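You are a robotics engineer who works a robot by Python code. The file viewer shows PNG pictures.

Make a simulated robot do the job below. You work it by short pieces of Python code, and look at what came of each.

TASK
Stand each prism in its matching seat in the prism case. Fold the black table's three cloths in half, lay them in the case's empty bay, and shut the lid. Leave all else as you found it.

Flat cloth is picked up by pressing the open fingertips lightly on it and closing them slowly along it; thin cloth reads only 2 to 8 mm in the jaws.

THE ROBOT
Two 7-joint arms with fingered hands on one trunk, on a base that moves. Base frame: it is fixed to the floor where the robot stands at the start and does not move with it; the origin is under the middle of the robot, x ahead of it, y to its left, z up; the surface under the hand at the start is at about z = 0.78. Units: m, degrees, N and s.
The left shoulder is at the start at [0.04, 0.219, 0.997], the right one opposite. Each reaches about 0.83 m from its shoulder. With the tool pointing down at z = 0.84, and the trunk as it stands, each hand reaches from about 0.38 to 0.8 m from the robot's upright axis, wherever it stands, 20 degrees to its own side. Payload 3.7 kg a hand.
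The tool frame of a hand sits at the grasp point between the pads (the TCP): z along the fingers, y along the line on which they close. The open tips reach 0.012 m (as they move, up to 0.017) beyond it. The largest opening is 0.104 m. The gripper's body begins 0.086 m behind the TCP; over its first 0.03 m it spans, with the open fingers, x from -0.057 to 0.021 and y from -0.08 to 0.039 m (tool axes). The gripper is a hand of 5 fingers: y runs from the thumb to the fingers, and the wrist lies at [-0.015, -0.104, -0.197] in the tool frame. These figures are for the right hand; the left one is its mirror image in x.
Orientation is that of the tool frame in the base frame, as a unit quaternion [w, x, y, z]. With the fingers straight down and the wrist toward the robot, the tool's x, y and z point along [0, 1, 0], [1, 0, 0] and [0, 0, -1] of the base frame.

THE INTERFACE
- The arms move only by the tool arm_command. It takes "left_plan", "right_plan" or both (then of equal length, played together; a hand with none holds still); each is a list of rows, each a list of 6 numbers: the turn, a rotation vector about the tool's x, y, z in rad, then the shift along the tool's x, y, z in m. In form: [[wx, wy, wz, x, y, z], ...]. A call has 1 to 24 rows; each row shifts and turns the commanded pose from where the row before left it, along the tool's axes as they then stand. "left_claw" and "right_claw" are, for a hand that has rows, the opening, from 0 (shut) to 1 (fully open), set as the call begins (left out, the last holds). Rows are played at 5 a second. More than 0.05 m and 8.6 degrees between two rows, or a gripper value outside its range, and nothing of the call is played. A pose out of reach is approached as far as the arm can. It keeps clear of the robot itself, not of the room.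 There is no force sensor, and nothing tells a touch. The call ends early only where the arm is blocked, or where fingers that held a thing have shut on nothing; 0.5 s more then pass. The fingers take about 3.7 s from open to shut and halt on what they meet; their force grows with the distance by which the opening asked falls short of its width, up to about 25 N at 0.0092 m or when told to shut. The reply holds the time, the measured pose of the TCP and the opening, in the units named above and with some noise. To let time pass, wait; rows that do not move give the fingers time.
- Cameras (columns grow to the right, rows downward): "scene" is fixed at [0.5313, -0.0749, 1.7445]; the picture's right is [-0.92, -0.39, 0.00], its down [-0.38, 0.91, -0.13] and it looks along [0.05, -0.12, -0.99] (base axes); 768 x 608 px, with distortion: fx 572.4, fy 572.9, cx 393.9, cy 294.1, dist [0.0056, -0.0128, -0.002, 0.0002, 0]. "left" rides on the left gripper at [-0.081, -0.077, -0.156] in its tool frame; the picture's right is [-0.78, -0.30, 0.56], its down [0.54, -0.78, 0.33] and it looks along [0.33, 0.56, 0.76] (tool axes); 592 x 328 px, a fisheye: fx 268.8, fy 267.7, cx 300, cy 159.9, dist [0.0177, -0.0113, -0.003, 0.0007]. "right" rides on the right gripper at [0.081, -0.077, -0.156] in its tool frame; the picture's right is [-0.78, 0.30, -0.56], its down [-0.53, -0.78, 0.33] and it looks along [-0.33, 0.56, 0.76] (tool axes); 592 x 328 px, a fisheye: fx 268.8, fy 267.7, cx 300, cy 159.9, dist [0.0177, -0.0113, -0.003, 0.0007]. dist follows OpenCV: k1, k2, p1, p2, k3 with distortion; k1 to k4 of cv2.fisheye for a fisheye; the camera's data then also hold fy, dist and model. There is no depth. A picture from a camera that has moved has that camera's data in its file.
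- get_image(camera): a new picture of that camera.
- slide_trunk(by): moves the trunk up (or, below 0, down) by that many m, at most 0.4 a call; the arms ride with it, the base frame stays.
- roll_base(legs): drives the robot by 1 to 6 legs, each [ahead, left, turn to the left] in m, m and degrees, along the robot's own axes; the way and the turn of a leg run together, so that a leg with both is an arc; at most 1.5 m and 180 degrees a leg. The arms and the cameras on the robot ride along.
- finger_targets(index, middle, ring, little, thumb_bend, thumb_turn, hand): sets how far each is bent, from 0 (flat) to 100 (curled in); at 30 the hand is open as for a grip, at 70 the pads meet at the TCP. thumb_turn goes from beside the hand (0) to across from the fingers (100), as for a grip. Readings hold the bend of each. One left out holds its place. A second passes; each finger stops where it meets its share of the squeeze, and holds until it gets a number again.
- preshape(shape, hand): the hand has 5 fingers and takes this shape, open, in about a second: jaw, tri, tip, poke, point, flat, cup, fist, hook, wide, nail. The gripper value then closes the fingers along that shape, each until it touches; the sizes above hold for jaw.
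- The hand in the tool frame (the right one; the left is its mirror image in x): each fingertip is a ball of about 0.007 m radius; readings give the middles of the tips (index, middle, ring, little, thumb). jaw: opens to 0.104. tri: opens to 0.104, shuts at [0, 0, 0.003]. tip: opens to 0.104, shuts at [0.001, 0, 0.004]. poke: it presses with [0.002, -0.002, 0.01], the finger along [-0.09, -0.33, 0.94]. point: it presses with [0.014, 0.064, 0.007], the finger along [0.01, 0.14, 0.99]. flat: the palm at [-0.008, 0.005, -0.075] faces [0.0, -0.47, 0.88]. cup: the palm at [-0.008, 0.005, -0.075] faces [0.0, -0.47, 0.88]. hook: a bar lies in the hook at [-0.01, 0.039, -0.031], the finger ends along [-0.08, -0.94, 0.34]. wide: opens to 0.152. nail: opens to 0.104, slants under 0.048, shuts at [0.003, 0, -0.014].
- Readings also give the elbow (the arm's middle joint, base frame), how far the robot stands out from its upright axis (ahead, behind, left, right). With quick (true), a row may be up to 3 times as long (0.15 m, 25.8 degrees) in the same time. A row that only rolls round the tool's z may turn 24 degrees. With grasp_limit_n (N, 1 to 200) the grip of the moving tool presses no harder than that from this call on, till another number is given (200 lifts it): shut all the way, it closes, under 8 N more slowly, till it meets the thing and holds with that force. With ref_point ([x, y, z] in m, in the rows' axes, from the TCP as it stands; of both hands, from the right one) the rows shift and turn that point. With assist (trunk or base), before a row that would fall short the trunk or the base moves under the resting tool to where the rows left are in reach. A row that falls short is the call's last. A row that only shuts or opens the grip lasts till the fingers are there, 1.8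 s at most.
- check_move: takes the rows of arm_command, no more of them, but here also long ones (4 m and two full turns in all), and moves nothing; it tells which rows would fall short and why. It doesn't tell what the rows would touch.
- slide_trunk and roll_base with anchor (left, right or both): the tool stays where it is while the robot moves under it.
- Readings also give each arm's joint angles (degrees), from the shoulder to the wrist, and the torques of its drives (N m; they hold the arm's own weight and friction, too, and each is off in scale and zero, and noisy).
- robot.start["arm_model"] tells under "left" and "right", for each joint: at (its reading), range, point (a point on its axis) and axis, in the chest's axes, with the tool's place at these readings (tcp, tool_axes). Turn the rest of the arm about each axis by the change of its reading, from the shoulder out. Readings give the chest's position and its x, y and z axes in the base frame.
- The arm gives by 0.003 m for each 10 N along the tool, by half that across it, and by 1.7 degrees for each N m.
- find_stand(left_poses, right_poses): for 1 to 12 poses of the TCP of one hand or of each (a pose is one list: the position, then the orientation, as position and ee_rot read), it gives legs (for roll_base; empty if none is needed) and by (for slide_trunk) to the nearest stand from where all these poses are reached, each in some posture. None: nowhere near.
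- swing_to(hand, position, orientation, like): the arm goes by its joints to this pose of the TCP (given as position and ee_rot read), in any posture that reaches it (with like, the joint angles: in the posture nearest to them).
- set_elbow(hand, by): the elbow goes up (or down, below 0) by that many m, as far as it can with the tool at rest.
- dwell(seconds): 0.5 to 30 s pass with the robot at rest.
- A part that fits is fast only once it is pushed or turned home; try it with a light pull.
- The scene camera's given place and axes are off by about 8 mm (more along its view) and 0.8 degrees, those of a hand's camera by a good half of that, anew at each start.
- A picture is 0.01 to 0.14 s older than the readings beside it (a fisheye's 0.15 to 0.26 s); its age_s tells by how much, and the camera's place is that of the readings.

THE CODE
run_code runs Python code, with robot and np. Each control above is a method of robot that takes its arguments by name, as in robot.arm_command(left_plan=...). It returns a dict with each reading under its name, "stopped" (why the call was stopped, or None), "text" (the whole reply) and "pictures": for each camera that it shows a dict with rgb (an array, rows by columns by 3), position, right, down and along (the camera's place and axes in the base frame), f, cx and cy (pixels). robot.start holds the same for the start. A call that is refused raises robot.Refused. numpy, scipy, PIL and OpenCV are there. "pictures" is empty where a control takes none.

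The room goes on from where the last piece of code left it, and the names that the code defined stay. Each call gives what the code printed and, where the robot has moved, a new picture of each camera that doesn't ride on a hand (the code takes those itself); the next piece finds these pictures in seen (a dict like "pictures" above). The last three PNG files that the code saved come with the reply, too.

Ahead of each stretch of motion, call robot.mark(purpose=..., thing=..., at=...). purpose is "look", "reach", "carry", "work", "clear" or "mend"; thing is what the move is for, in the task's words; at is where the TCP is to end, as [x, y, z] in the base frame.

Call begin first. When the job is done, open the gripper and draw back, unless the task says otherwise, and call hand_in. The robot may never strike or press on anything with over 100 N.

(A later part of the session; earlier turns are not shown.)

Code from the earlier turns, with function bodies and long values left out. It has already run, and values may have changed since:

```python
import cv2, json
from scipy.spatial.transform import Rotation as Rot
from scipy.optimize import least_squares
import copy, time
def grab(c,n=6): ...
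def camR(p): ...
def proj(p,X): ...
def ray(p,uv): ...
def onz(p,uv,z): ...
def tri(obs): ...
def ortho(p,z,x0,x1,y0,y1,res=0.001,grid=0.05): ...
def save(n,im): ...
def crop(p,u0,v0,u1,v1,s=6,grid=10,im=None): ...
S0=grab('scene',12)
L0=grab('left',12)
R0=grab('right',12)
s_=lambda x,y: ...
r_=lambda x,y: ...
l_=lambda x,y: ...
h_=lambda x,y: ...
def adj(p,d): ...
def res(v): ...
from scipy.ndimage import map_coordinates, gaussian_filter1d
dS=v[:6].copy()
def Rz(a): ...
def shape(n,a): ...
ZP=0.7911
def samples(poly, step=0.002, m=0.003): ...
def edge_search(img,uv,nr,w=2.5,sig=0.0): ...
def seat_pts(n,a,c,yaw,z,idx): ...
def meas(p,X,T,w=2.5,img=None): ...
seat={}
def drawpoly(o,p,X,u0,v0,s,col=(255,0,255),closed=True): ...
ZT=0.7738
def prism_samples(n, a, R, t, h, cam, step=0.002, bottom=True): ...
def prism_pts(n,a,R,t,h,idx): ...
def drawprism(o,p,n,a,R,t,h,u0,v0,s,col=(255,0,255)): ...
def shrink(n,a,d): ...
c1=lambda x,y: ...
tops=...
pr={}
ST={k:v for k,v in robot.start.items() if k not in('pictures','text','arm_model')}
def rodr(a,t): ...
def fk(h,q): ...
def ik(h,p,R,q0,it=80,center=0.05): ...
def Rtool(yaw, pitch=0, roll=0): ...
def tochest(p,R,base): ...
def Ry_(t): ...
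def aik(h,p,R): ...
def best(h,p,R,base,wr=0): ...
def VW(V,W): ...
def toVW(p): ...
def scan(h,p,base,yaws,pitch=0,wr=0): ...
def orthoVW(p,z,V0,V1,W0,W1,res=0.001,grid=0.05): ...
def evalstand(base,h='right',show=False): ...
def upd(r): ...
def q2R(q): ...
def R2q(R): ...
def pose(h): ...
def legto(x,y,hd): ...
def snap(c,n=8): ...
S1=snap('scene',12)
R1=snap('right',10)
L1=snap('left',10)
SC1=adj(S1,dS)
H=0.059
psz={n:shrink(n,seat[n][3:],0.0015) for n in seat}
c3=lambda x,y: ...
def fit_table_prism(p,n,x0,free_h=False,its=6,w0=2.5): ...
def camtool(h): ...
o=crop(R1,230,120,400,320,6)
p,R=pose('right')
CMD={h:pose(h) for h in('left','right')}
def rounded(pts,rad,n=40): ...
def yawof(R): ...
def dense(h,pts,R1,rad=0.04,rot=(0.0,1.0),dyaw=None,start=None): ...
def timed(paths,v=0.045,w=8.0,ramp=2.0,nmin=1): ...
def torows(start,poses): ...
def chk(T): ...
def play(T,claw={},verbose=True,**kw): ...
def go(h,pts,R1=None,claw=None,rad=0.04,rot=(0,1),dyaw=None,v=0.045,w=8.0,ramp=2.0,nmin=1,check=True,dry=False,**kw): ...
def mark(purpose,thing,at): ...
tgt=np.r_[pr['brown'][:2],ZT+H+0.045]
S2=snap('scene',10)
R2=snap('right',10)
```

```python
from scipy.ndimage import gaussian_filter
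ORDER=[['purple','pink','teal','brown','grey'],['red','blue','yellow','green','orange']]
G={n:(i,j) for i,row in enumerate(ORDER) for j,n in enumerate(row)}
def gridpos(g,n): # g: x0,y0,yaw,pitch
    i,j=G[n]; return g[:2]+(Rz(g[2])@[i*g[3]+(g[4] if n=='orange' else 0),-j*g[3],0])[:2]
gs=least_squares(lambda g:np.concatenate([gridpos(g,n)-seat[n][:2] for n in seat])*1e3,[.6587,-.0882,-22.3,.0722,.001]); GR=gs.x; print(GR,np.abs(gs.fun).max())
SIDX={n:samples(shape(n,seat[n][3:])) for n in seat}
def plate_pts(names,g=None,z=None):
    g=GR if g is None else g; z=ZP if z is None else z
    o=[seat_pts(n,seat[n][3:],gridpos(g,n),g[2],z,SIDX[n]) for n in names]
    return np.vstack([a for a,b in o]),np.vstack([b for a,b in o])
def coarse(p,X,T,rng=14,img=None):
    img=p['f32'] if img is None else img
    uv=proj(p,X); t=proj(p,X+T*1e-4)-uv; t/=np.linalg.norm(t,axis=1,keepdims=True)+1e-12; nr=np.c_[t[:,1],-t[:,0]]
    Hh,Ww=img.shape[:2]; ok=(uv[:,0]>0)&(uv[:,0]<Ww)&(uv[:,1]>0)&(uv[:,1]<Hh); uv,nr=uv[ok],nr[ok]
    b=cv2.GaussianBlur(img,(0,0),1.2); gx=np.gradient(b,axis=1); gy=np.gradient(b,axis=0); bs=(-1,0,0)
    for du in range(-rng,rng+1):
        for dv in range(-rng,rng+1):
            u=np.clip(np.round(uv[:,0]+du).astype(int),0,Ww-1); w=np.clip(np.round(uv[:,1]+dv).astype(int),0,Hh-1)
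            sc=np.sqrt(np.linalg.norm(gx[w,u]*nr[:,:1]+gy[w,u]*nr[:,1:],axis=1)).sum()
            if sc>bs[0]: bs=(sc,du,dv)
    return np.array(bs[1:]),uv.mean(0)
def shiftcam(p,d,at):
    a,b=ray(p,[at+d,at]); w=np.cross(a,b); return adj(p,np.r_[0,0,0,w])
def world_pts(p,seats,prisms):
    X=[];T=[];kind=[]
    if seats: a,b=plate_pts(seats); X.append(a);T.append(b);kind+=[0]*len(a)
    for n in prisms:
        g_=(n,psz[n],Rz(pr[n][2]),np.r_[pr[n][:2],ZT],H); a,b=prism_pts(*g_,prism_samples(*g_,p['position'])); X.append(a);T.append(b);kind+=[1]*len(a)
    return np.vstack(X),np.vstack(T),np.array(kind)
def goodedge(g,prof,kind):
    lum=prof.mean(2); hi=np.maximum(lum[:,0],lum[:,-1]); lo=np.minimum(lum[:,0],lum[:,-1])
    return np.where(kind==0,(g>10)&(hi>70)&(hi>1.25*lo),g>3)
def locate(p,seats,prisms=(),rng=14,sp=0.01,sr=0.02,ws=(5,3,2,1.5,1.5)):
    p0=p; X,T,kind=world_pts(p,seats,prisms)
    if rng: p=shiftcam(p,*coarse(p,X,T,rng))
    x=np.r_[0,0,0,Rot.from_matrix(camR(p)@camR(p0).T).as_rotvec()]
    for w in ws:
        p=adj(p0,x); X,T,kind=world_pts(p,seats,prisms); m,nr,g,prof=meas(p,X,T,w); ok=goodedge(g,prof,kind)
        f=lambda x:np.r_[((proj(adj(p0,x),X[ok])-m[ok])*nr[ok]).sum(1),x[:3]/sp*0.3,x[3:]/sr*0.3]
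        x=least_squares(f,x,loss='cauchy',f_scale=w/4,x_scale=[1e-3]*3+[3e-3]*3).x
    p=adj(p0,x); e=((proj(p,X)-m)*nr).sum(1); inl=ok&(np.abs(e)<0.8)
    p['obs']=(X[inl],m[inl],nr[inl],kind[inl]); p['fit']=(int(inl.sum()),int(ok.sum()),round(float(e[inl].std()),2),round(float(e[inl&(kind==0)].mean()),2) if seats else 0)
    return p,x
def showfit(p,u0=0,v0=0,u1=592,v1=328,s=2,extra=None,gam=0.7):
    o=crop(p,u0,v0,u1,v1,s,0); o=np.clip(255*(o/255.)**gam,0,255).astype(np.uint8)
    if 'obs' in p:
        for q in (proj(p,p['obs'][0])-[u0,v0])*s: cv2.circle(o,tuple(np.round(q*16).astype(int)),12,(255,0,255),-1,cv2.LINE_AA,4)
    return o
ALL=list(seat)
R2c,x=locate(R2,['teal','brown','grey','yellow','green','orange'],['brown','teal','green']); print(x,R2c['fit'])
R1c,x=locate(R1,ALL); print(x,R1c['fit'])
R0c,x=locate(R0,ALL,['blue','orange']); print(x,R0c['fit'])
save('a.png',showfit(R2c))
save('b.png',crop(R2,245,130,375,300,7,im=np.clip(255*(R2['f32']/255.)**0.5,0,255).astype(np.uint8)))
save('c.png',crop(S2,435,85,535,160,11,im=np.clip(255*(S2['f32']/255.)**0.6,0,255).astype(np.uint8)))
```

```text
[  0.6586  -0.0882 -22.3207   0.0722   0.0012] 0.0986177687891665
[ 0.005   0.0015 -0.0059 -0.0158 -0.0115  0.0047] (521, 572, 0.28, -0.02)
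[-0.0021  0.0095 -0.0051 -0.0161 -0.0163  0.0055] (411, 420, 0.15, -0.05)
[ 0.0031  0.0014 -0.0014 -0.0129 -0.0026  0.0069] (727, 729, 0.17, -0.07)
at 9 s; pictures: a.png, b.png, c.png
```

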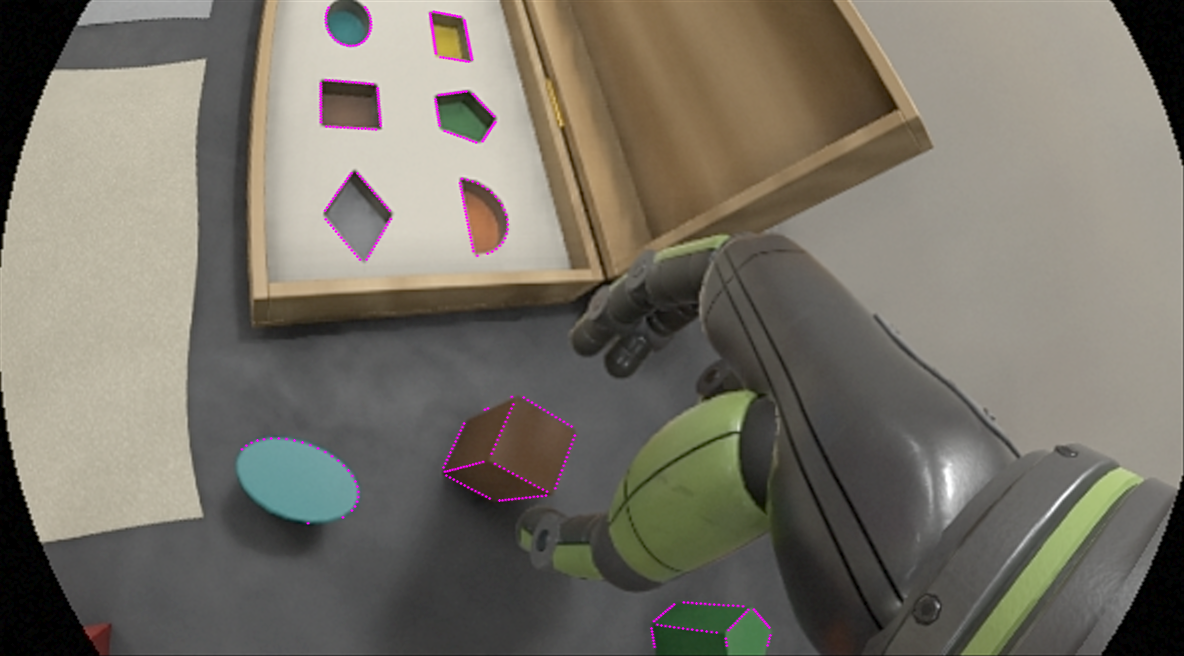

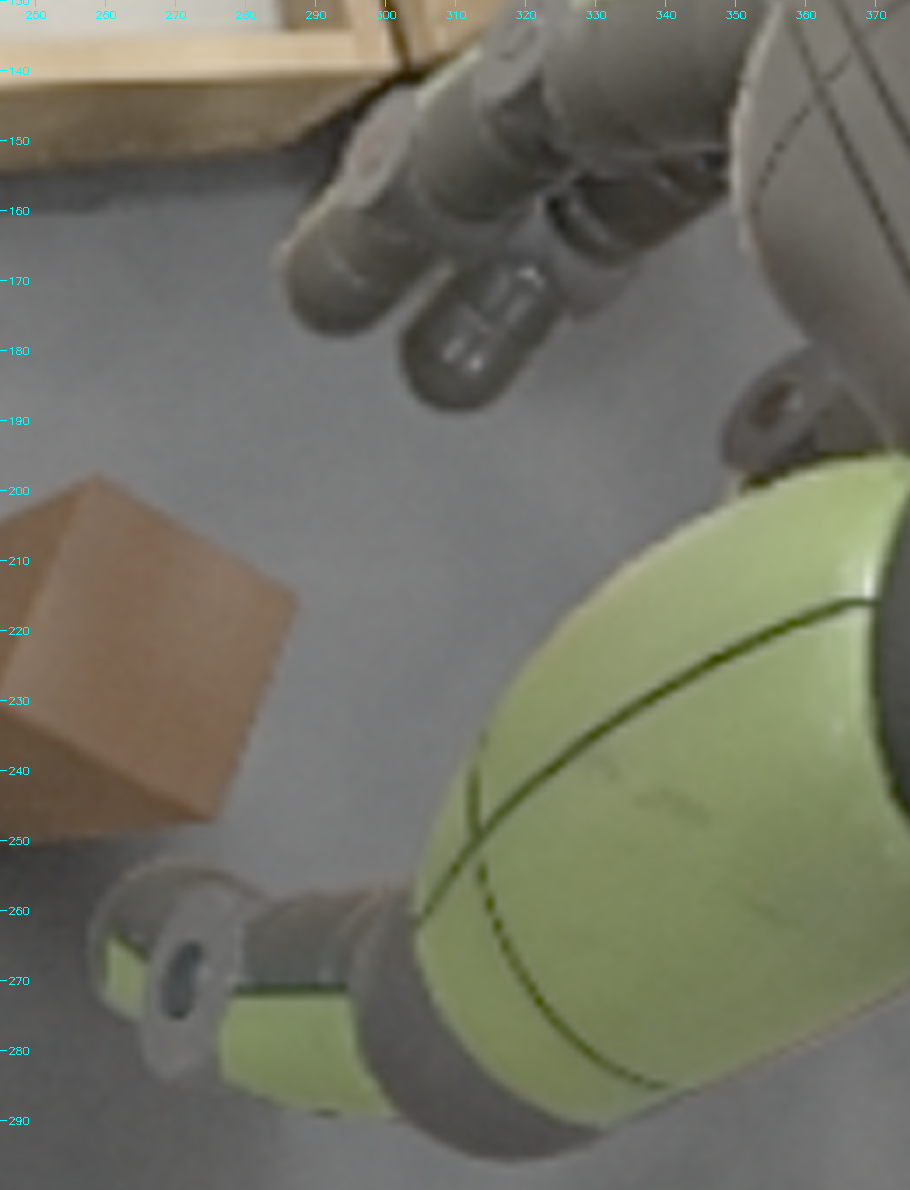

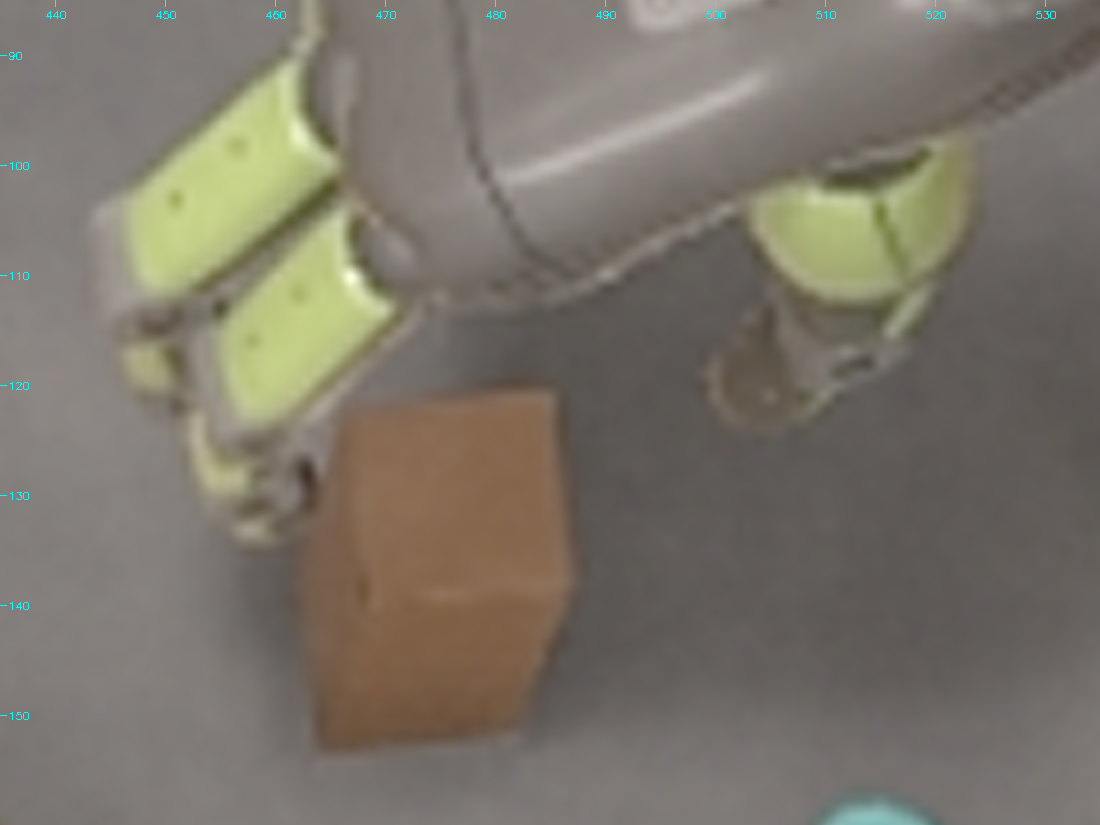

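```python
def nom_mount(h,views):
    ts=[];Rs=[]
    for p in views:
        R=q2R(p['ST'][h+'_ee_rot']); ts.append(R.T@(p['position']-p['ST'][h+'_position'])); Rs.append(R.T@camR(p))
    return np.mean(ts,0),Rot.from_matrix(Rs).mean().as_matrix()
st0={k:v for k,v in robot.start.items() if k not in('pictures','text','arm_model')}
for p in(R0,L0,S0): p['ST']=st0
MN={'right':nom_mount('right',[R0,R1,R2]),'left':nom_mount('left',[L0,L1])}
MN['right']=(np.array([.081,-.077,-.156]),MN['right'][1]); MN['left']=(np.array([-.081,-.077,-.156]),MN['left'][1])
def told_tool(p):
    t,R=MN[p['name']]; Rt=camR(p)@R.T; return p['position']-Rt@t,Rt
def cam_from_tool(p,tp,Rt,mount):
    q=dict(p); q['position']=tp+Rt@mount[0]; q['right'],q['down'],q['along']=(Rt@mount[1]).T; return q
def mount_of(h,m): return MN[h][0]+m[:3],Rot.from_rotvec(m[3:]).as_matrix()@MN[h][1]
L0c,x=locate(L0,[n for n in ALL if n not in('orange','grey')]); print(x,L0c['fit'])
VIEWS=[dict(p=S1,c=SC1,seats=ALL,prisms=ALL),
 dict(p=R0,c=R0c,seats=ALL,prisms=['blue','orange']),
 dict(p=R1,c=R1c,seats=ALL,prisms=[],tips={0:(305.8,149),1:(321,160),2:(338.5,168),4:(258.8,297.5)}),
 dict(p=R2,c=R2c,seats=['teal','brown','grey','yellow','green','orange'],prisms=['brown','teal','green'],tips={0:(293.7,169.3),1:(310.7,180.2),4:(269,263.5)},stips={4:(504.7,119.2),0:(459,129.8)}),
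 dict(p=L0,c=L0c,seats=[n for n in ALL if n not in('orange','grey')],prisms=[],tips={0:(290.3,146.5),4:(335.6,287.6)})]
MT={'right':np.zeros(6),'left':np.zeros(6)}
def BA(VIEWS,rounds=2,tipw=1.0):
    global GR,ZP,ZT,H,dS
    hv=[V for V in VIEWS if V['p']['name']!='scene']
    for V in hv: V.setdefault('e',np.zeros(6))
    for rd in range(rounds):
        for V in VIEWS:
            c=V['c']; ob=[]
            if V['seats']:
                X,T=plate_pts(V['seats']); m,nr,g,prof=meas(c,X,T,1.8); ok=goodedge(g,prof,np.zeros(len(X))); ob.append((None,None,m,nr,ok))
            for n in V['prisms']:
                g_=(n,psz[n],Rz(pr[n][2]),np.r_[pr[n][:2],ZT],H); idx=prism_samples(*g_,c['position']); X,T=prism_pts(*g_,idx); m,nr,g,prof=meas(c,X,T,1.8 if c['name']=='scene' else 2.5); ob.append((n,idx,m,nr,g>3))
            V['ob']=ob
        x0=np.r_[dS,GR,ZP,ZT,H,MT['right'],MT['left'],np.concatenate([pr[n][:3] for n in ALL]),np.concatenate([V['e'] for V in hv])]
        sc=np.r_[[1e-3]*6,1e-3,1e-3,.1,1e-4,1e-3,[1e-3]*3,[1e-3]*12,[1e-3,1e-3,1]*10,[1e-3]*(6*len(hv))]
        def cams_(x):
            cs=[];k=56
            for V in VIEWS:
                p=V['p']
                if p['name']=='scene': cs.append((adj(p,x[:6]),None,None))
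                else:
                    e=x[k:k+6];k+=6; tp,Rt=told_tool(p); tp=tp+e[:3]; Rt=Rot.from_rotvec(e[3:]).as_matrix()@Rt
                    cs.append((cam_from_tool(p,tp,Rt,mount_of(p['name'],x[14:20] if p['name']=='right' else x[20:26])),tp,Rt))
            return cs
        def f(x,rep=False):
            g=x[6:11]; zp,zt,h=x[11:14]; P_={n:x[26+3*i:29+3*i] for i,n in enumerate(ALL)}; o=[]; cs=cams_(x); cache={n:plate_pts([n],g,zp)[0] for n in ALL}
            for V,(c,tp,Rt) in zip(VIEWS,cs):
                ee=[]
                for n,idx,m,nr,ok in V['ob']:
                    X=np.vstack([cache[s] for s in V['seats']]) if n is None else prism_pts(n,psz[n],Rz(P_[n][2]),np.r_[P_[n][:2],zt],h,idx)[0]
                    e=((proj(c,X[ok])-m[ok])*nr[ok]).sum(1); ee.append(e); o.append(np.sign(e)*np.sqrt(np.log1p((e/0.6)**2))*1.2)
                te=[]
                for key,cc in(('tips',c),('stips',cs[0][0])):
                    for i,uv in V.get(key,{}).items():
                        e=proj(cc,tp+Rt@V['p']['ST'][V['p']['name']+'_fingertips'][i])-uv; te.append(np.round(e,1)); o.append(e*tipw)
                if rep: print(c['name'],np.round(np.median(np.abs(np.concatenate(ee))),2),te,V.get('e'))
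            o+=[x[:3]/0.006,x[3:6]/0.009,x[14:26]/np.tile([.003]*3+[.006]*3,2),x[56:]/np.tile([.002]*3+[.005]*3,len(hv))]
            return np.concatenate(o)
        s=least_squares(f,x0,x_scale=sc,max_nfev=25); x=s.x
        dS=x[:6].copy(); GR=x[6:11].copy(); ZP,ZT,H=x[11:14]; MT['right']=x[14:20].copy(); MT['left']=x[20:26].copy()
        for i,n in enumerate(ALL): pr[n]=x[26+3*i:29+3*i].copy()
        for i,V in enumerate(hv): V['e']=x[56+6*i:62+6*i].copy()
        for V,c in zip(VIEWS,cams_(x)): V['c']=c[0]
    f(x,True); print('dS',dS,'GR',GR,'ZP,ZT,H',ZP,ZT,H,'\nMT',MT)
t0=time.time(); BA(VIEWS,3); print(time.time()-t0); print(pr)
```

```text
[-0.0052  0.0002 -0.0025 -0.0107  0.0118 -0.0044] (451, 451, 0.09, -0.09)
scene 0.08 [] None
right 0.1 [] [ 0.0006  0.0024  0.0014 -0.0002 -0.003   0.0007]
right 0.09 [array([-0.1, -0. ]), array([-0.4,  0.2]), array([-0.4,  1.2]), array([ 1.2, -2.5])] [-0.0013  0.0037  0.0027 -0.0015 -0.0031  0.0017]
right 0.12 [array([-1.2, -0.2]), array([-0.2,  0.4]), array([1.5, 0.8]), array([ 0.4, -0.1]), array([1.9, 0.2])] [ 0.0026 -0.0026 -0.002  -0.0034 -0.002  -0.0031]
left 0.09 [array([ 0.3, -0.6]), array([-1.3,  0.4])] [-0.0019 -0.0037 -0.0025 -0.0051  0.0054 -0.0002]
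dS [-0.0004  0.0022  0.0035 -0.0001  0.001  -0.0202] GR [  0.6641  -0.0898 -22.3916   0.0724   0.0012] ZP,ZT,H 0.7936825060703239 0.7734675252732907 0.05925102271807614 
MT {'right': array([-0.0032,  0.0058,  0.0006, -0.0043, -0.011 , -0.0048]), 'left': array([ 0.002 ,  0.0015, -0.0032,  0.0077, -0.0049,  0.0055])}
11.10974931716919
{'green': array([  0.5801,  -0.6564, 113.702 ]), 'blue': array([  0.464 ,  -0.6783, 112.1632]), 'orange': array([ 0.4   , -0.6104, 87.655 ]), 'brown': array([  0.5479,  -0.4956, 117.4106]), 'teal': array([   0.4603,   -0.4542, -138.7424]), 'grey': array([ 0.2799, -0.5518, -7.7678]), 'pink': array([   0.5329,   -0.7363, -165.9582]), 'red': array([   0.3257,   -0.464 , -108.7591]), 'purple': array([  0.2137,  -0.4731, -72.4352]), 'yellow': array([  0.2056,  -0.3903, 162.8289])}
at 9 s; pictures: none, as the robot has not moved
```

```python
def true_tool(c):
    t,R=mount_of(c['name'],MT[c['name']]); Rt=camR(c)@R.T; return c['position']-Rt@t,Rt
ERR={}
def set_err(c):
    h=c['name']; tp,Rt=true_tool(c); ERR[h]=(tp-CMD[h][0],Rt@CMD[h][1].T); print('err mm',np.round(ERR[h][0]*1e3,1),'deg',np.round(np.degrees(Rot.from_matrix(ERR[h][1]).as_rotvec()),2))
def gow(h,pts,R1=None,**kw):
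    # like go, with world poses: the last measured arm error is taken off
    et,eR=ERR[h]; return go(h,[np.array(p)-et for p in pts],None if R1 is None else eR.T@R1,**kw)
def grip(h,c,rows=1,**kw):
    r=upd(robot.arm_command(**{h+'_plan':[[0]*6]*rows,h+'_claw':float(c)},**kw)); print('opening',ST[h+'_opening'],'tips',[ST[h+'_fingertips'][i] for i in(0,1,4)],'t',ST['time_s']); return r
def guess(p):
    h=p['name']; et,eR=ERR[h]; return cam_from_tool(p,CMD[h][0]+et,eR@CMD[h][1],mount_of(h,MT[h]))
R2c=VIEWS[3]['c']
# seat depth from the far walls
for n in['brown','yellow','grey','green']:
    X,T=plate_pts([n]); nrm=np.c_[T[:,1],-T[:,0],0*T[:,0]]; k=((R2c['position']-X)*nrm).sum(1)<-0.05; X,T=X[k],T[k]; sc=[]
    ds=np.arange(0.005,0.02,0.0005)
    for d in ds:
        uv=proj(R2c,X-[0,0,d]); a=proj(R2c,X-[0,0,d+0.0007]); b=proj(R2c,X-[0,0,d-0.0007])
        sc.append(np.median(np.linalg.norm(np.stack([map_coordinates(R2['f32'][...,j],a.T[::-1],order=1)-map_coordinates(R2['f32'][...,j],b.T[::-1],order=1) for j in range(3)]),axis=0)))
    print(n,ds[np.argmax(sc)])
set_err(R2c)
GD=0.0125  # TCP below the prism's top
n='brown'; tgt=np.r_[pr[n][:2],ZT+H-GD]
mark('reach','brown square prism',tgt)
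gow('right',[tgt+[0,0,0.035],tgt],Rtool(pr[n][2]-90),claw=0.44,rad=0.02,v=0.025)
Ra=snap('right',8)
grip('right',0,grasp_limit_n=12)
R3=snap('right',10); S3=snap('scene',8)
save('a.png',np.hstack([crop(Ra,200,120,400,320,3,0),crop(R3,200,120,400,320,3,0)])); save('b.png',crop(R3,0,0,592,328,2,0))
```

```text
brown 0.012499999999999994
yellow 0.012499999999999994
grey 0.011999999999999993
green 0.012499999999999994
err mm [ 0.3 -1.8 -1.5] deg [-0.12 -0.35 -0.14]
right rows 5 at [ 0.5468 -0.4931  0.8235] off mm [-0.8  0.7  1.7] deg [-0.2 -0.   0.2] open 0.0454 t 10.6
opening 0.029 tips [[0.0087, 0.0194, 0.0037], [-0.0078, 0.0203, 0.0025], [0.0006, -0.0221, 0.0017]] t 12.1
at 12 s; pictures: scene, a.png, b.png
```

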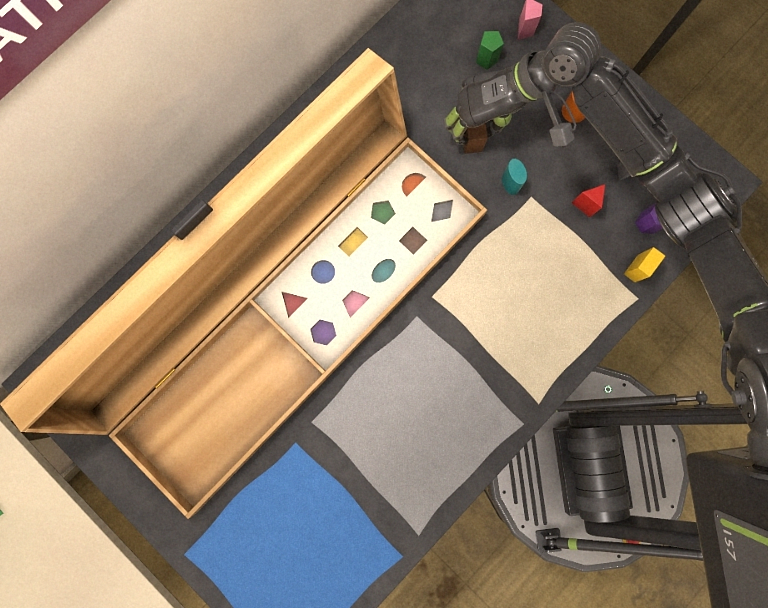

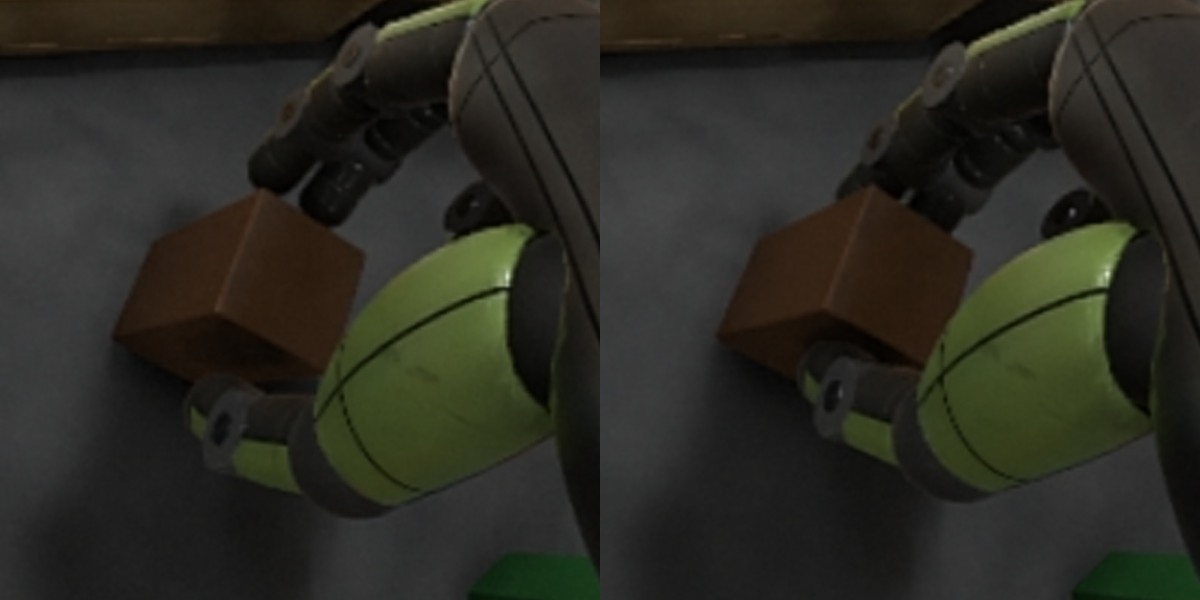

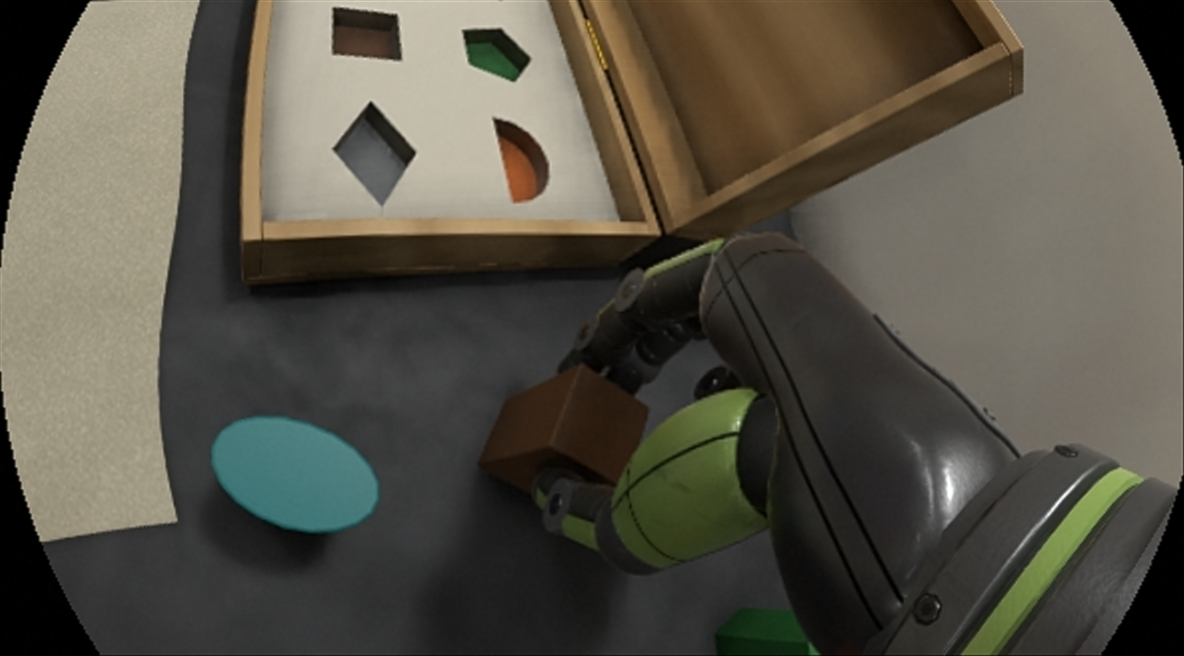

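```python
ZF=ZP-0.012
def fit_prism6(c,n,R0_,t0_,st=0.003,sr=(0.02,0.02,0.05),ws=(4,3,2,1.5,1.5),rng=0):
    # pose of a prism (t = centre of its bottom face); turns are about the grip height
    def ps(x):
        R=Rot.from_rotvec(x[3:]).as_matrix()@R0_; piv=np.array([0,0,H-0.016]); return R,t0_+R0_@piv+x[:3]-R@piv
    x=np.zeros(6); st=np.ones(3)*st
    if rng:
        g_=(n,psz[n],*ps(x),H); X,T=prism_pts(*g_,prism_samples(*g_,c['position'])); d,at=coarse(c,X,T,rng); a,b=ray(c,[at+d,at]); x[:3]=(a-b)*np.linalg.norm(X.mean(0)-c['position'])
    for w in ws:
        g_=(n,psz[n],*ps(x),H); idx=prism_samples(*g_,c['position'],step=0.0012); X,T=prism_pts(*g_,idx); m,nr,g,prof=meas(c,X,T,w)
        ok=(g>1.5)&~occluded(c,X)
        f=lambda x:np.r_[((proj(c,prism_pts(n,psz[n],*ps(x),H,idx)[0][ok])-m[ok])*nr[ok]).sum(1),x[:3]/st*0.5,x[3:]/np.array(sr)*0.5]
        def ff(x):
            e=f(x); k=ok.sum(); s=w/4; e[:k]=np.sign(e[:k])*s*np.sqrt(np.log1p((e[:k]/s)**2)); return e
        x=least_squares(ff,x,x_scale=[1e-3]*3+[1e-2]*3).x
    R,t=ps(x); X=prism_pts(n,psz[n],R,t,H,idx)[0]; e=((proj(c,X)-m)*nr).sum(1); inl=ok&(np.abs(e)<0.8)
    return R,t,dict(X=X,inl=inl,ok=ok,x=x,fit=(int(inl.sum()),int(ok.sum()),round(float(e[inl].std()),2)))
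def occluded(c,X):
    if c['name']!='right': return np.zeros(len(X),bool)
    # the thumb and the hand's body, in the picture
    uv=proj(c,X); cc=cam_from_tool(c,np.zeros(3),np.eye(3),mount_of('right',MT['right'])); tt=proj(cc,np.array(c['ST']['right_fingertips'][4]))
    M=np.zeros((328,592),np.uint8)
    cv2.fillPoly(M,[np.array([[592,328],[592,150],[390,108],[350,116],[346,150],[360,190],[335,200],[312,222],[298,255],[296,290],[330,296],[388,268],[410,328]],np.int32)],1)
    a=tuple(np.round(tt).astype(int)); cv2.circle(M,a,15,1,-1); k=tuple(np.round(tt+[4,12]).astype(int)); cv2.line(M,a,k,1,26); cv2.line(M,k,(312,266),1,34)
    u=np.clip(np.round(uv[:,0]).astype(int),0,591); w=np.clip(np.round(uv[:,1]).astype(int),0,327); return M[w,u]>0
def showheld(c,info,u0=190,v0=130,u1=370,v1=300,s=5):
    o=showfit(c,u0,v0,u1,v1,s)
    for q,a,b in zip((proj(c,info['X'])-[u0,v0])*s,info['inl'],info['ok']):
        cv2.circle(o,tuple(np.round(q*16).astype(int)),18,(0,255,255) if a else((255,0,0) if b else(90,90,255)),-1,cv2.LINE_AA,4)
    return o
def tilt(R): return np.round(np.degrees(R[:2,2]),2)
def pyaw(R): return np.degrees(np.arctan2(R[1,0]-R[0,1],R[0,0]+R[1,1]))
HELD={}
def store_held(c,n,R,t):
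    tp,Rt=true_tool(c); HELD.update(n=n,R=Rt.T@R,t=Rt.T@(t-tp)); print('held in tool mm',np.round(HELD['t']*1e3,1),'axis',np.round(np.degrees(HELD['R'][:2,2]),1))
def tool_for(R,t): Rt=R@HELD['R'].T; return t-Rt@HELD['t'],Rt
R3c,x=locate(guess(R3),['brown','grey','green','orange'],['teal','green'],rng=5); print(x,R3c['fit']); set_err(R3c)
R,t,info=fit_prism6(R3c,n,Rz(pr[n][2]),np.r_[pr[n][:2],ZT],st=[.003,.003,.0005]); print(info['x'],info['fit'],tilt(R),pyaw(R)); store_held(R3c,n,R,t)
save('a.png',showheld(R3c,info))
SY={'brown':GR[2]+90}
tp,Rt=tool_for(Rz(SY[n]),np.r_[gridpos(GR,n),ZP+0.012]); p0=CMD['right'][0]+ERR['right'][0]; print(tp,yawof(Rt))
mark('carry','brown square prism',tp)
gow('right',[np.r_[p0[:2],0.905],np.r_[tp[:2],0.905],tp],Rt,rad=0.05,rot=(0.1,0.9))
R4=snap('right',10); save('b.png',crop(R4,0,0,592,328,2,0))
```

```text
[-0.  0.  0.  0. -0.  0.] (254, 289, 0.37, 0.04)
err mm [ 0.3 -1.8 -1.5] deg [-0.12 -0.35 -0.14]
[ 0.0001 -0.0004 -0.0001 -0.0033  0.0018 -0.0011] (134, 134, 0.23) [0.11 0.19] 117.34649720170157
held in tool mm [-0.5 -0.2 46.8] axis [0.1 0.2]
[ 0.5816 -0.2902  0.8525] -22.32748059509256
right rows 10 at [ 0.5801 -0.2885  0.8558] off mm [-1.2 -0.1  1.8] deg [ 0.3 -0.1  0.2] open 0.0288 t 14.5
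at 15 s; pictures: scene, a.png, b.png
```

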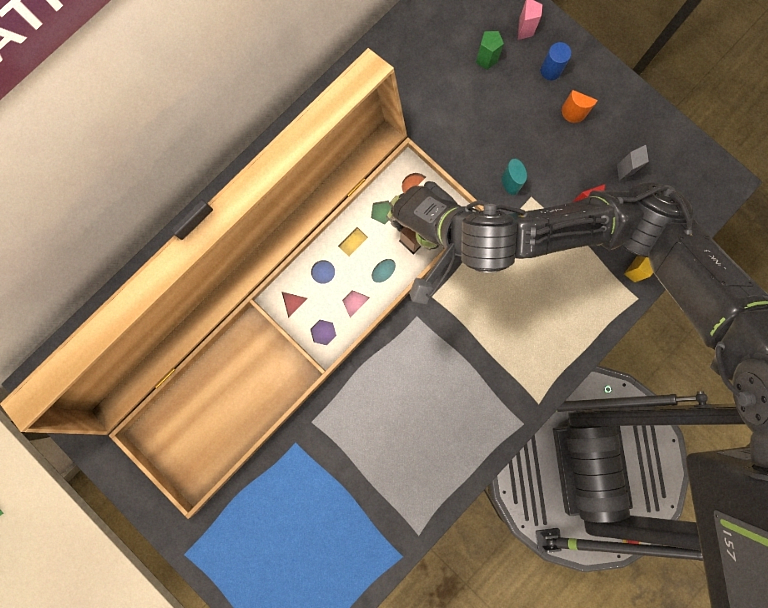

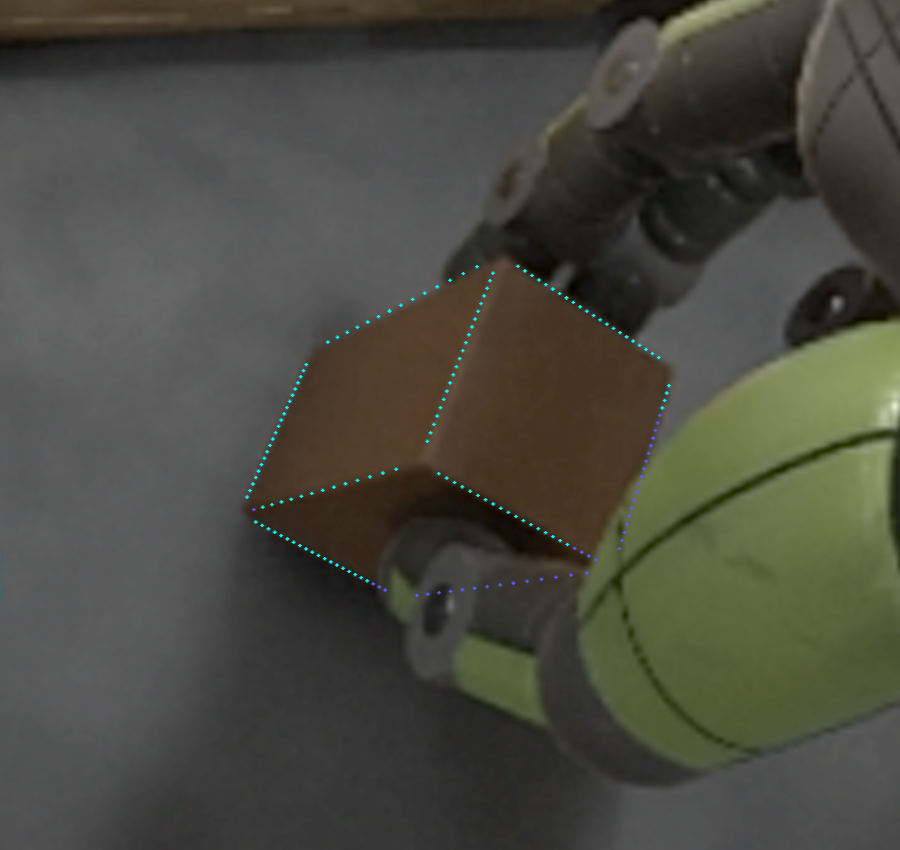

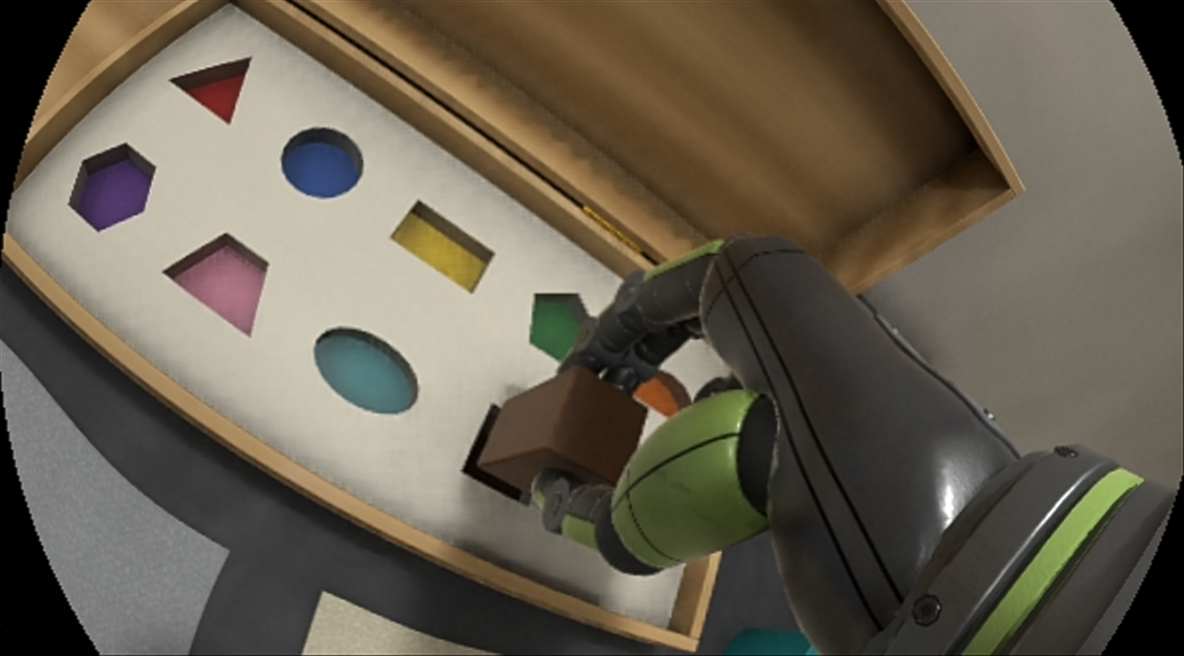

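```python
def gn(f,x,k,s,its=6,eps=1e-5):
    x=np.array(x,float)
    for it in range(its):
        e=f(x); J=np.stack([(f(x+eps*d)-e)/eps for d in np.eye(len(x))],1); w=np.ones(len(e)); w[:k]=1/(1+(e[:k]/s)**2)
        A=J.T@(J*w[:,None]); x=x-np.linalg.solve(A,J.T@(w*e))
    return x,np.linalg.inv(A)
SEATED=[]
def world_pts(p,seats,prisms):
    X=[];T=[];kind=[]
    if seats: a,b=plate_pts(seats); X.append(a);T.append(b);kind+=[0]*len(a)
    for n in prisms:
        g_=(n,psz[n],Rz(pr[n][2]),np.r_[pr[n][:2],ZF if n in SEATED else ZT],H); a,b=prism_pts(*g_,prism_samples(*g_,p['position'])); k=a[:,2]>(ZP+0.002 if n in SEATED else 0); X.append(a[k]);T.append(b[k]);kind+=[1]*k.sum()
    return np.vstack(X),np.vstack(T),np.array(kind)
def hidden_by(c,X,n,R,t,grow=0.002):
    # is the ray from the camera to X cut by that prism?
    P2=shape(n,shrink(n,psz[n],-grow)); e=np.roll(P2,-1,0)-P2; N=np.c_[e[:,1],-e[:,0],0*e[:,0]]; N/=np.linalg.norm(N,axis=1,keepdims=True); d=(N[:,:2]*P2).sum(1)
    N=np.vstack([N,[0,0,1],[0,0,-1]]); d=np.r_[d,H+grow,0]; o=(c['position']-t)@R; D=(X-t)@R-o
    den=D@N.T; num=d-o@N.T; tt=num/np.where(np.abs(den)<1e-12,1e-12,den)
    t0=np.where(den<0,tt,-1e9).max(1); t1=np.where(den>0,tt,1e9).min(1); return (t0<t1)&(t0<1)&(t0>0)
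def allhidden(c,X,skip=(),held=True):
    hid=np.zeros(len(X),bool)
    for n in pr:
        if n in skip: continue
        if n==HELD.get('n'):
            if held and c['name']=='right': tp,Rt=true_tool(c); hid|=hidden_by(c,X,n,Rt@HELD['R'],tp+Rt@HELD['t'])
            continue
        t=np.r_[pr[n][:2],ZF if n in SEATED else ZT]; own=(np.linalg.norm(X[:,:2]-t[:2],axis=1)<0.03)&(np.abs(X[:,2]-ZP)>1e-6)
        hid|=hidden_by(c,X,n,Rz(pr[n][2]),t,0.001)&~own
    return hid
def fingers_hide(c,X):
    if c['name']!='right': return np.zeros(len(X),bool)
    uv=proj(c,X); cc=cam_from_tool(c,np.zeros(3),np.eye(3),mount_of('right',MT['right'])); M=np.zeros((328,592),np.uint8)
    for i,b in((0,(345,132)),(1,(352,155))):
        tt=proj(cc,np.array(c['ST']['right_fingertips'][i])); a=tuple(np.round(tt).astype(int)); k=tuple(np.round((tt+b)/2+[-6,-9]).astype(int)); cv2.line(M,a,k,1,26); cv2.line(M,k,b,1,30)
    cv2.circle(M,(358,190),14,1,-1)
    u=np.clip(np.round(uv[:,0]).astype(int),0,591); w=np.clip(np.round(uv[:,1]).astype(int),0,327); return M[w,u]>0
def visible(p,seats,prisms):
    X,T,kind=world_pts(p,seats,prisms); uv=proj(p,X); Hh,Ww=p['rgb'].shape[:2]
    k=(uv[:,0]>4)&(uv[:,0]<Ww-5)&(uv[:,1]>4)&(uv[:,1]<Hh-5)&~occluded(p,X)&~fingers_hide(p,X)&~allhidden(p,X)
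    if p['model']=='fisheye': k&=np.linalg.norm(uv-[p['cx'],p['cy']],axis=1)<285
    return X[k],T[k],kind[k]
def locate(p,seats=None,prisms=None,rng=8,sp=0.004,sr=0.008,ws=(4,3,2,1.5,1.5)):
    if seats is None: seats=ALL
    if prisms is None: prisms=[n for n in ALL if n!=HELD.get('n')]
    p0=p; X,T,kind=visible(p,seats,prisms)
    if rng: p=shiftcam(p,*coarse(p,X,T,rng))
    x=np.r_[0,0,0,Rot.from_matrix(camR(p)@camR(p0).T).as_rotvec()]
    for w in ws:
        p=adj(p0,x); X,T,kind=visible(p,seats,prisms); m,nr,g,prof=meas(p,X,T,w); ok=goodedge(g,prof,kind)
        f=lambda x:np.r_[((proj(adj(p0,x),X[ok])-m[ok])*nr[ok]).sum(1),x[:3]/sp*0.5,x[3:]/sr*0.5]
        x,Cv=gn(f,x,ok.sum(),w/3)
    p=adj(p0,x); e=((proj(p,X)-m)*nr).sum(1); inl=ok&(np.abs(e)<0.8)
    p['obs']=(X[inl],m[inl],nr[inl],kind[inl]); p['fit']=(int(inl.sum()),int(ok.sum()),len(ok),round(float(e[inl].std()),2))
    return p,x
def fit_prism6(c,n,R0_,t0_,st=0.002,sr=(0.02,0.02,0.05),ws=(4,3,2,1.5,1.5),rng=0,zmin=0):
    def ps(x):
        R=Rot.from_rotvec(x[3:]).as_matrix()@R0_; piv=np.array([0,0,H-0.016]); return R,t0_+R0_@piv+x[:3]-R@piv
    x=np.zeros(6); st=np.ones(3)*st
    if rng:
        g_=(n,psz[n],*ps(x),H); X,T=prism_pts(*g_,prism_samples(*g_,c['position'])); d,at=coarse(c,X,T,rng); a,b=ray(c,[at+d,at]); x[:3]=(a-b)*np.linalg.norm(X.mean(0)-c['position'])
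    for w in ws:
        g_=(n,psz[n],*ps(x),H); idx=prism_samples(*g_,c['position'],step=0.0012); X,T=prism_pts(*g_,idx); m,nr,g,prof=meas(c,X,T,w)
        ok=(g>1.5)&~occluded(c,X)&(X[:,2]>zmin)&~allhidden(c,X,skip=[n])
        f=lambda x:np.r_[((proj(c,prism_pts(n,psz[n],*ps(x),H,idx)[0][ok])-m[ok])*nr[ok]).sum(1),x[:3]/st*0.7,x[3:]/np.array(sr)*0.7]
        x,Cv=gn(f,x,ok.sum(),w/3)
    R,t=ps(x); X=prism_pts(n,psz[n],R,t,H,idx)[0]; e=((proj(c,X)-m)*nr).sum(1); inl=ok&(np.abs(e)<0.8)
    return R,t,dict(X=X,inl=inl,ok=ok,x=x,fit=(int(inl.sum()),int(ok.sum()),round(float(e[inl].std()),2)))
def held_now(c,**kw):
    tp,Rt=true_tool(c); n=HELD['n']; R,t,info=fit_prism6(c,n,Rt@HELD['R'],tp+Rt@HELD['t'],**kw)
    print('shift mm',np.round(info['x'][:3]*1e3,1),'deg',np.round(np.degrees(info['x'][3:]),1),info['fit'],'tilt',tilt(R)); return R,t,info
R4c,x=locate(guess(R4)); print(x,R4c['fit']); set_err(R4c)
R,t,info=held_now(R4c); print('to seat mm',(t-np.r_[gridpos(GR,n),ZP])*1e3,pyaw(R)-SY[n])
save('a.png',showheld(R4c,info)); save('b.png',showfit(R4c))
c,x=locate(adj(R3c,np.zeros(6))); print(x,c['fit']); R_,t_,i_=held_now(c); print(t_)
```

```text
[ 0.0035  0.0002  0.0037  0.0038  0.0138 -0.0015] (427, 427, 427, 0.15)
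err mm [ 1.6 -1.   1.3] deg [ 0.1   0.45 -0.23]
shift mm [-0.1 -0.4 -1.1] deg [ 0.4 -0.1 -0.2] (124, 131, 0.23) tilt [ 0.65 -0.58]
to seat mm [ 0.5838  0.7741 13.7662] -0.2993765059765394
[ 0.0001  0.0014  0.0019 -0.0057  0.0034 -0.0001] (300, 300, 302, 0.17)
shift mm [ 0.  -0.  -0.1] deg [ 0.  0. -0.] (134, 134, 0.23) tilt [0.31 0.51]
[ 0.5474 -0.4959  0.7751]
at 15 s; pictures: a.png, b.png
```

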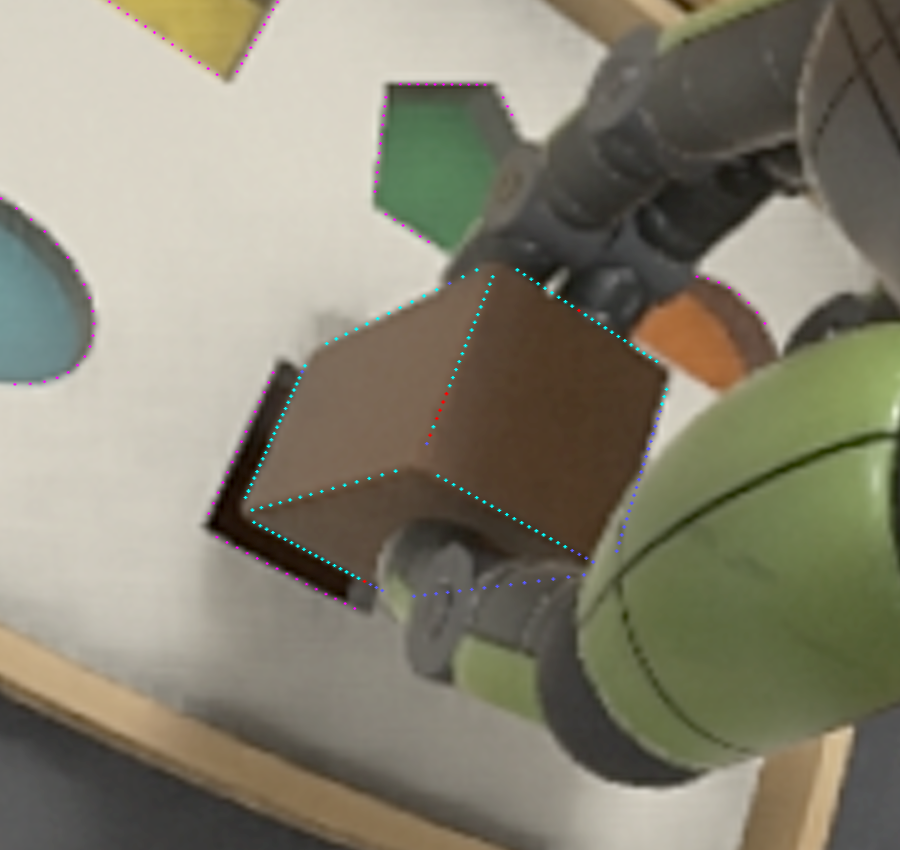

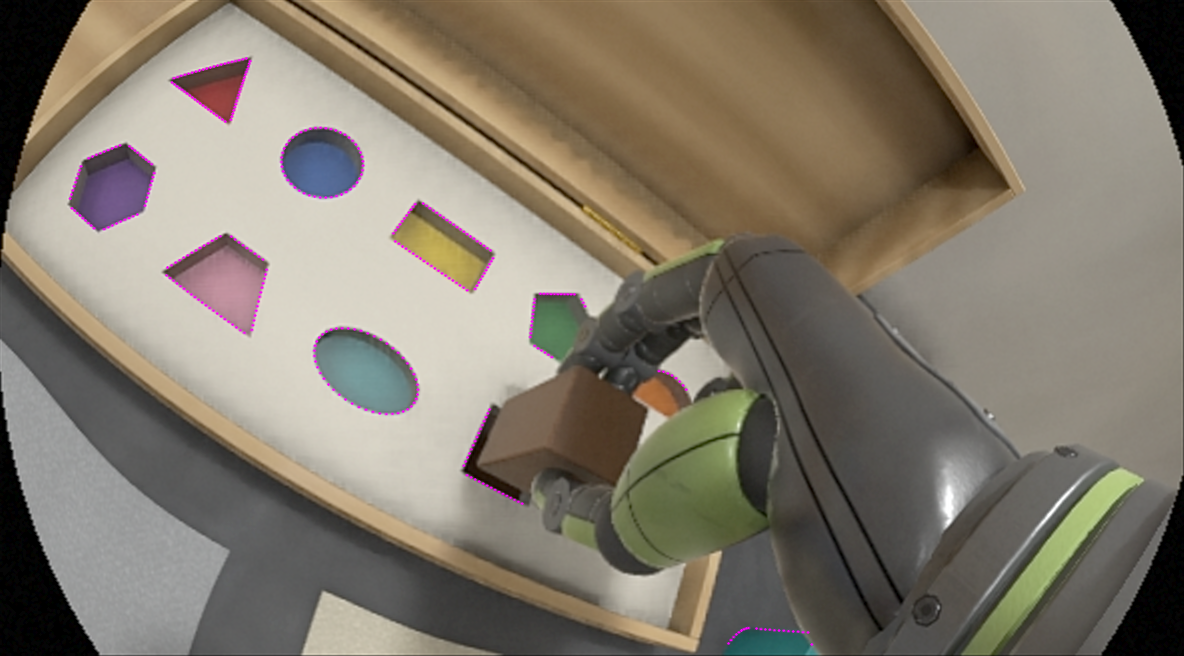

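```python
NAME=dict(brown='brown square prism',green='green pentagonal prism',blue='blue cylinder prism',orange='orange half-round prism',teal='teal oval prism',grey='grey rhombic prism',pink='pink trapezoid prism',red='red triangular prism',purple='purple hexagonal prism',yellow='yellow rectangular prism')
def insert(c,R,t,dz=0.0):
    n=HELD['n']; store_held(c,n,R,t); set_err(c)
    yaw=SY[n] if n!='blue' else pyaw(R)
    tp,Rt=tool_for(Rz(yaw),np.r_[gridpos(GR,n),ZF+dz]); z0=t[2]-ZF
    mark('carry',NAME[n],tp)
    gow('right',[tp+[0,0,max(z0-0.007,0.016)],tp],Rt,rad=0.002,rot=(0,0.3),v=0.007,ramp=1.5)
    p=snap('right',8); c,x=locate(guess(p)); print(c['fit']); set_err(c)
    R,t,info=held_now(c,zmin=ZP+0.001); print('to seat floor mm',np.round((t-np.r_[gridpos(GR,n),ZF])*1e3,1),'yaw',round(pyaw(R)-yaw,1))
    save('a.png',showheld(c,info)); return c,R,t
c,R,t=insert(R4c,R,t)
```

```text
held in tool mm [-0.6 -0.1 47.9] axis [-0.3  0.2]
err mm [ 1.6 -1.   1.3] deg [ 0.1   0.45 -0.23]
right rows 6 at [ 0.5797 -0.289   0.8318] off mm [-0.5 -0.3  3.5] deg [-0.1 -0.4 -0.3] open 0.0288 t 15.9
(403, 405, 407, 0.16)
err mm [ 1.4 -1.4  1.7] deg [-0.26  0.4  -0.39]
shift mm [ 0.1 -0.3 -0.3] deg [-0.3 -0.2  0.5] (85, 87, 0.23) tilt [-0.21  0.68]
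to seat floor mm [ 0.2 -1.2  0.1] yaw 0.3
at 16 s; pictures: scene, a.png
```

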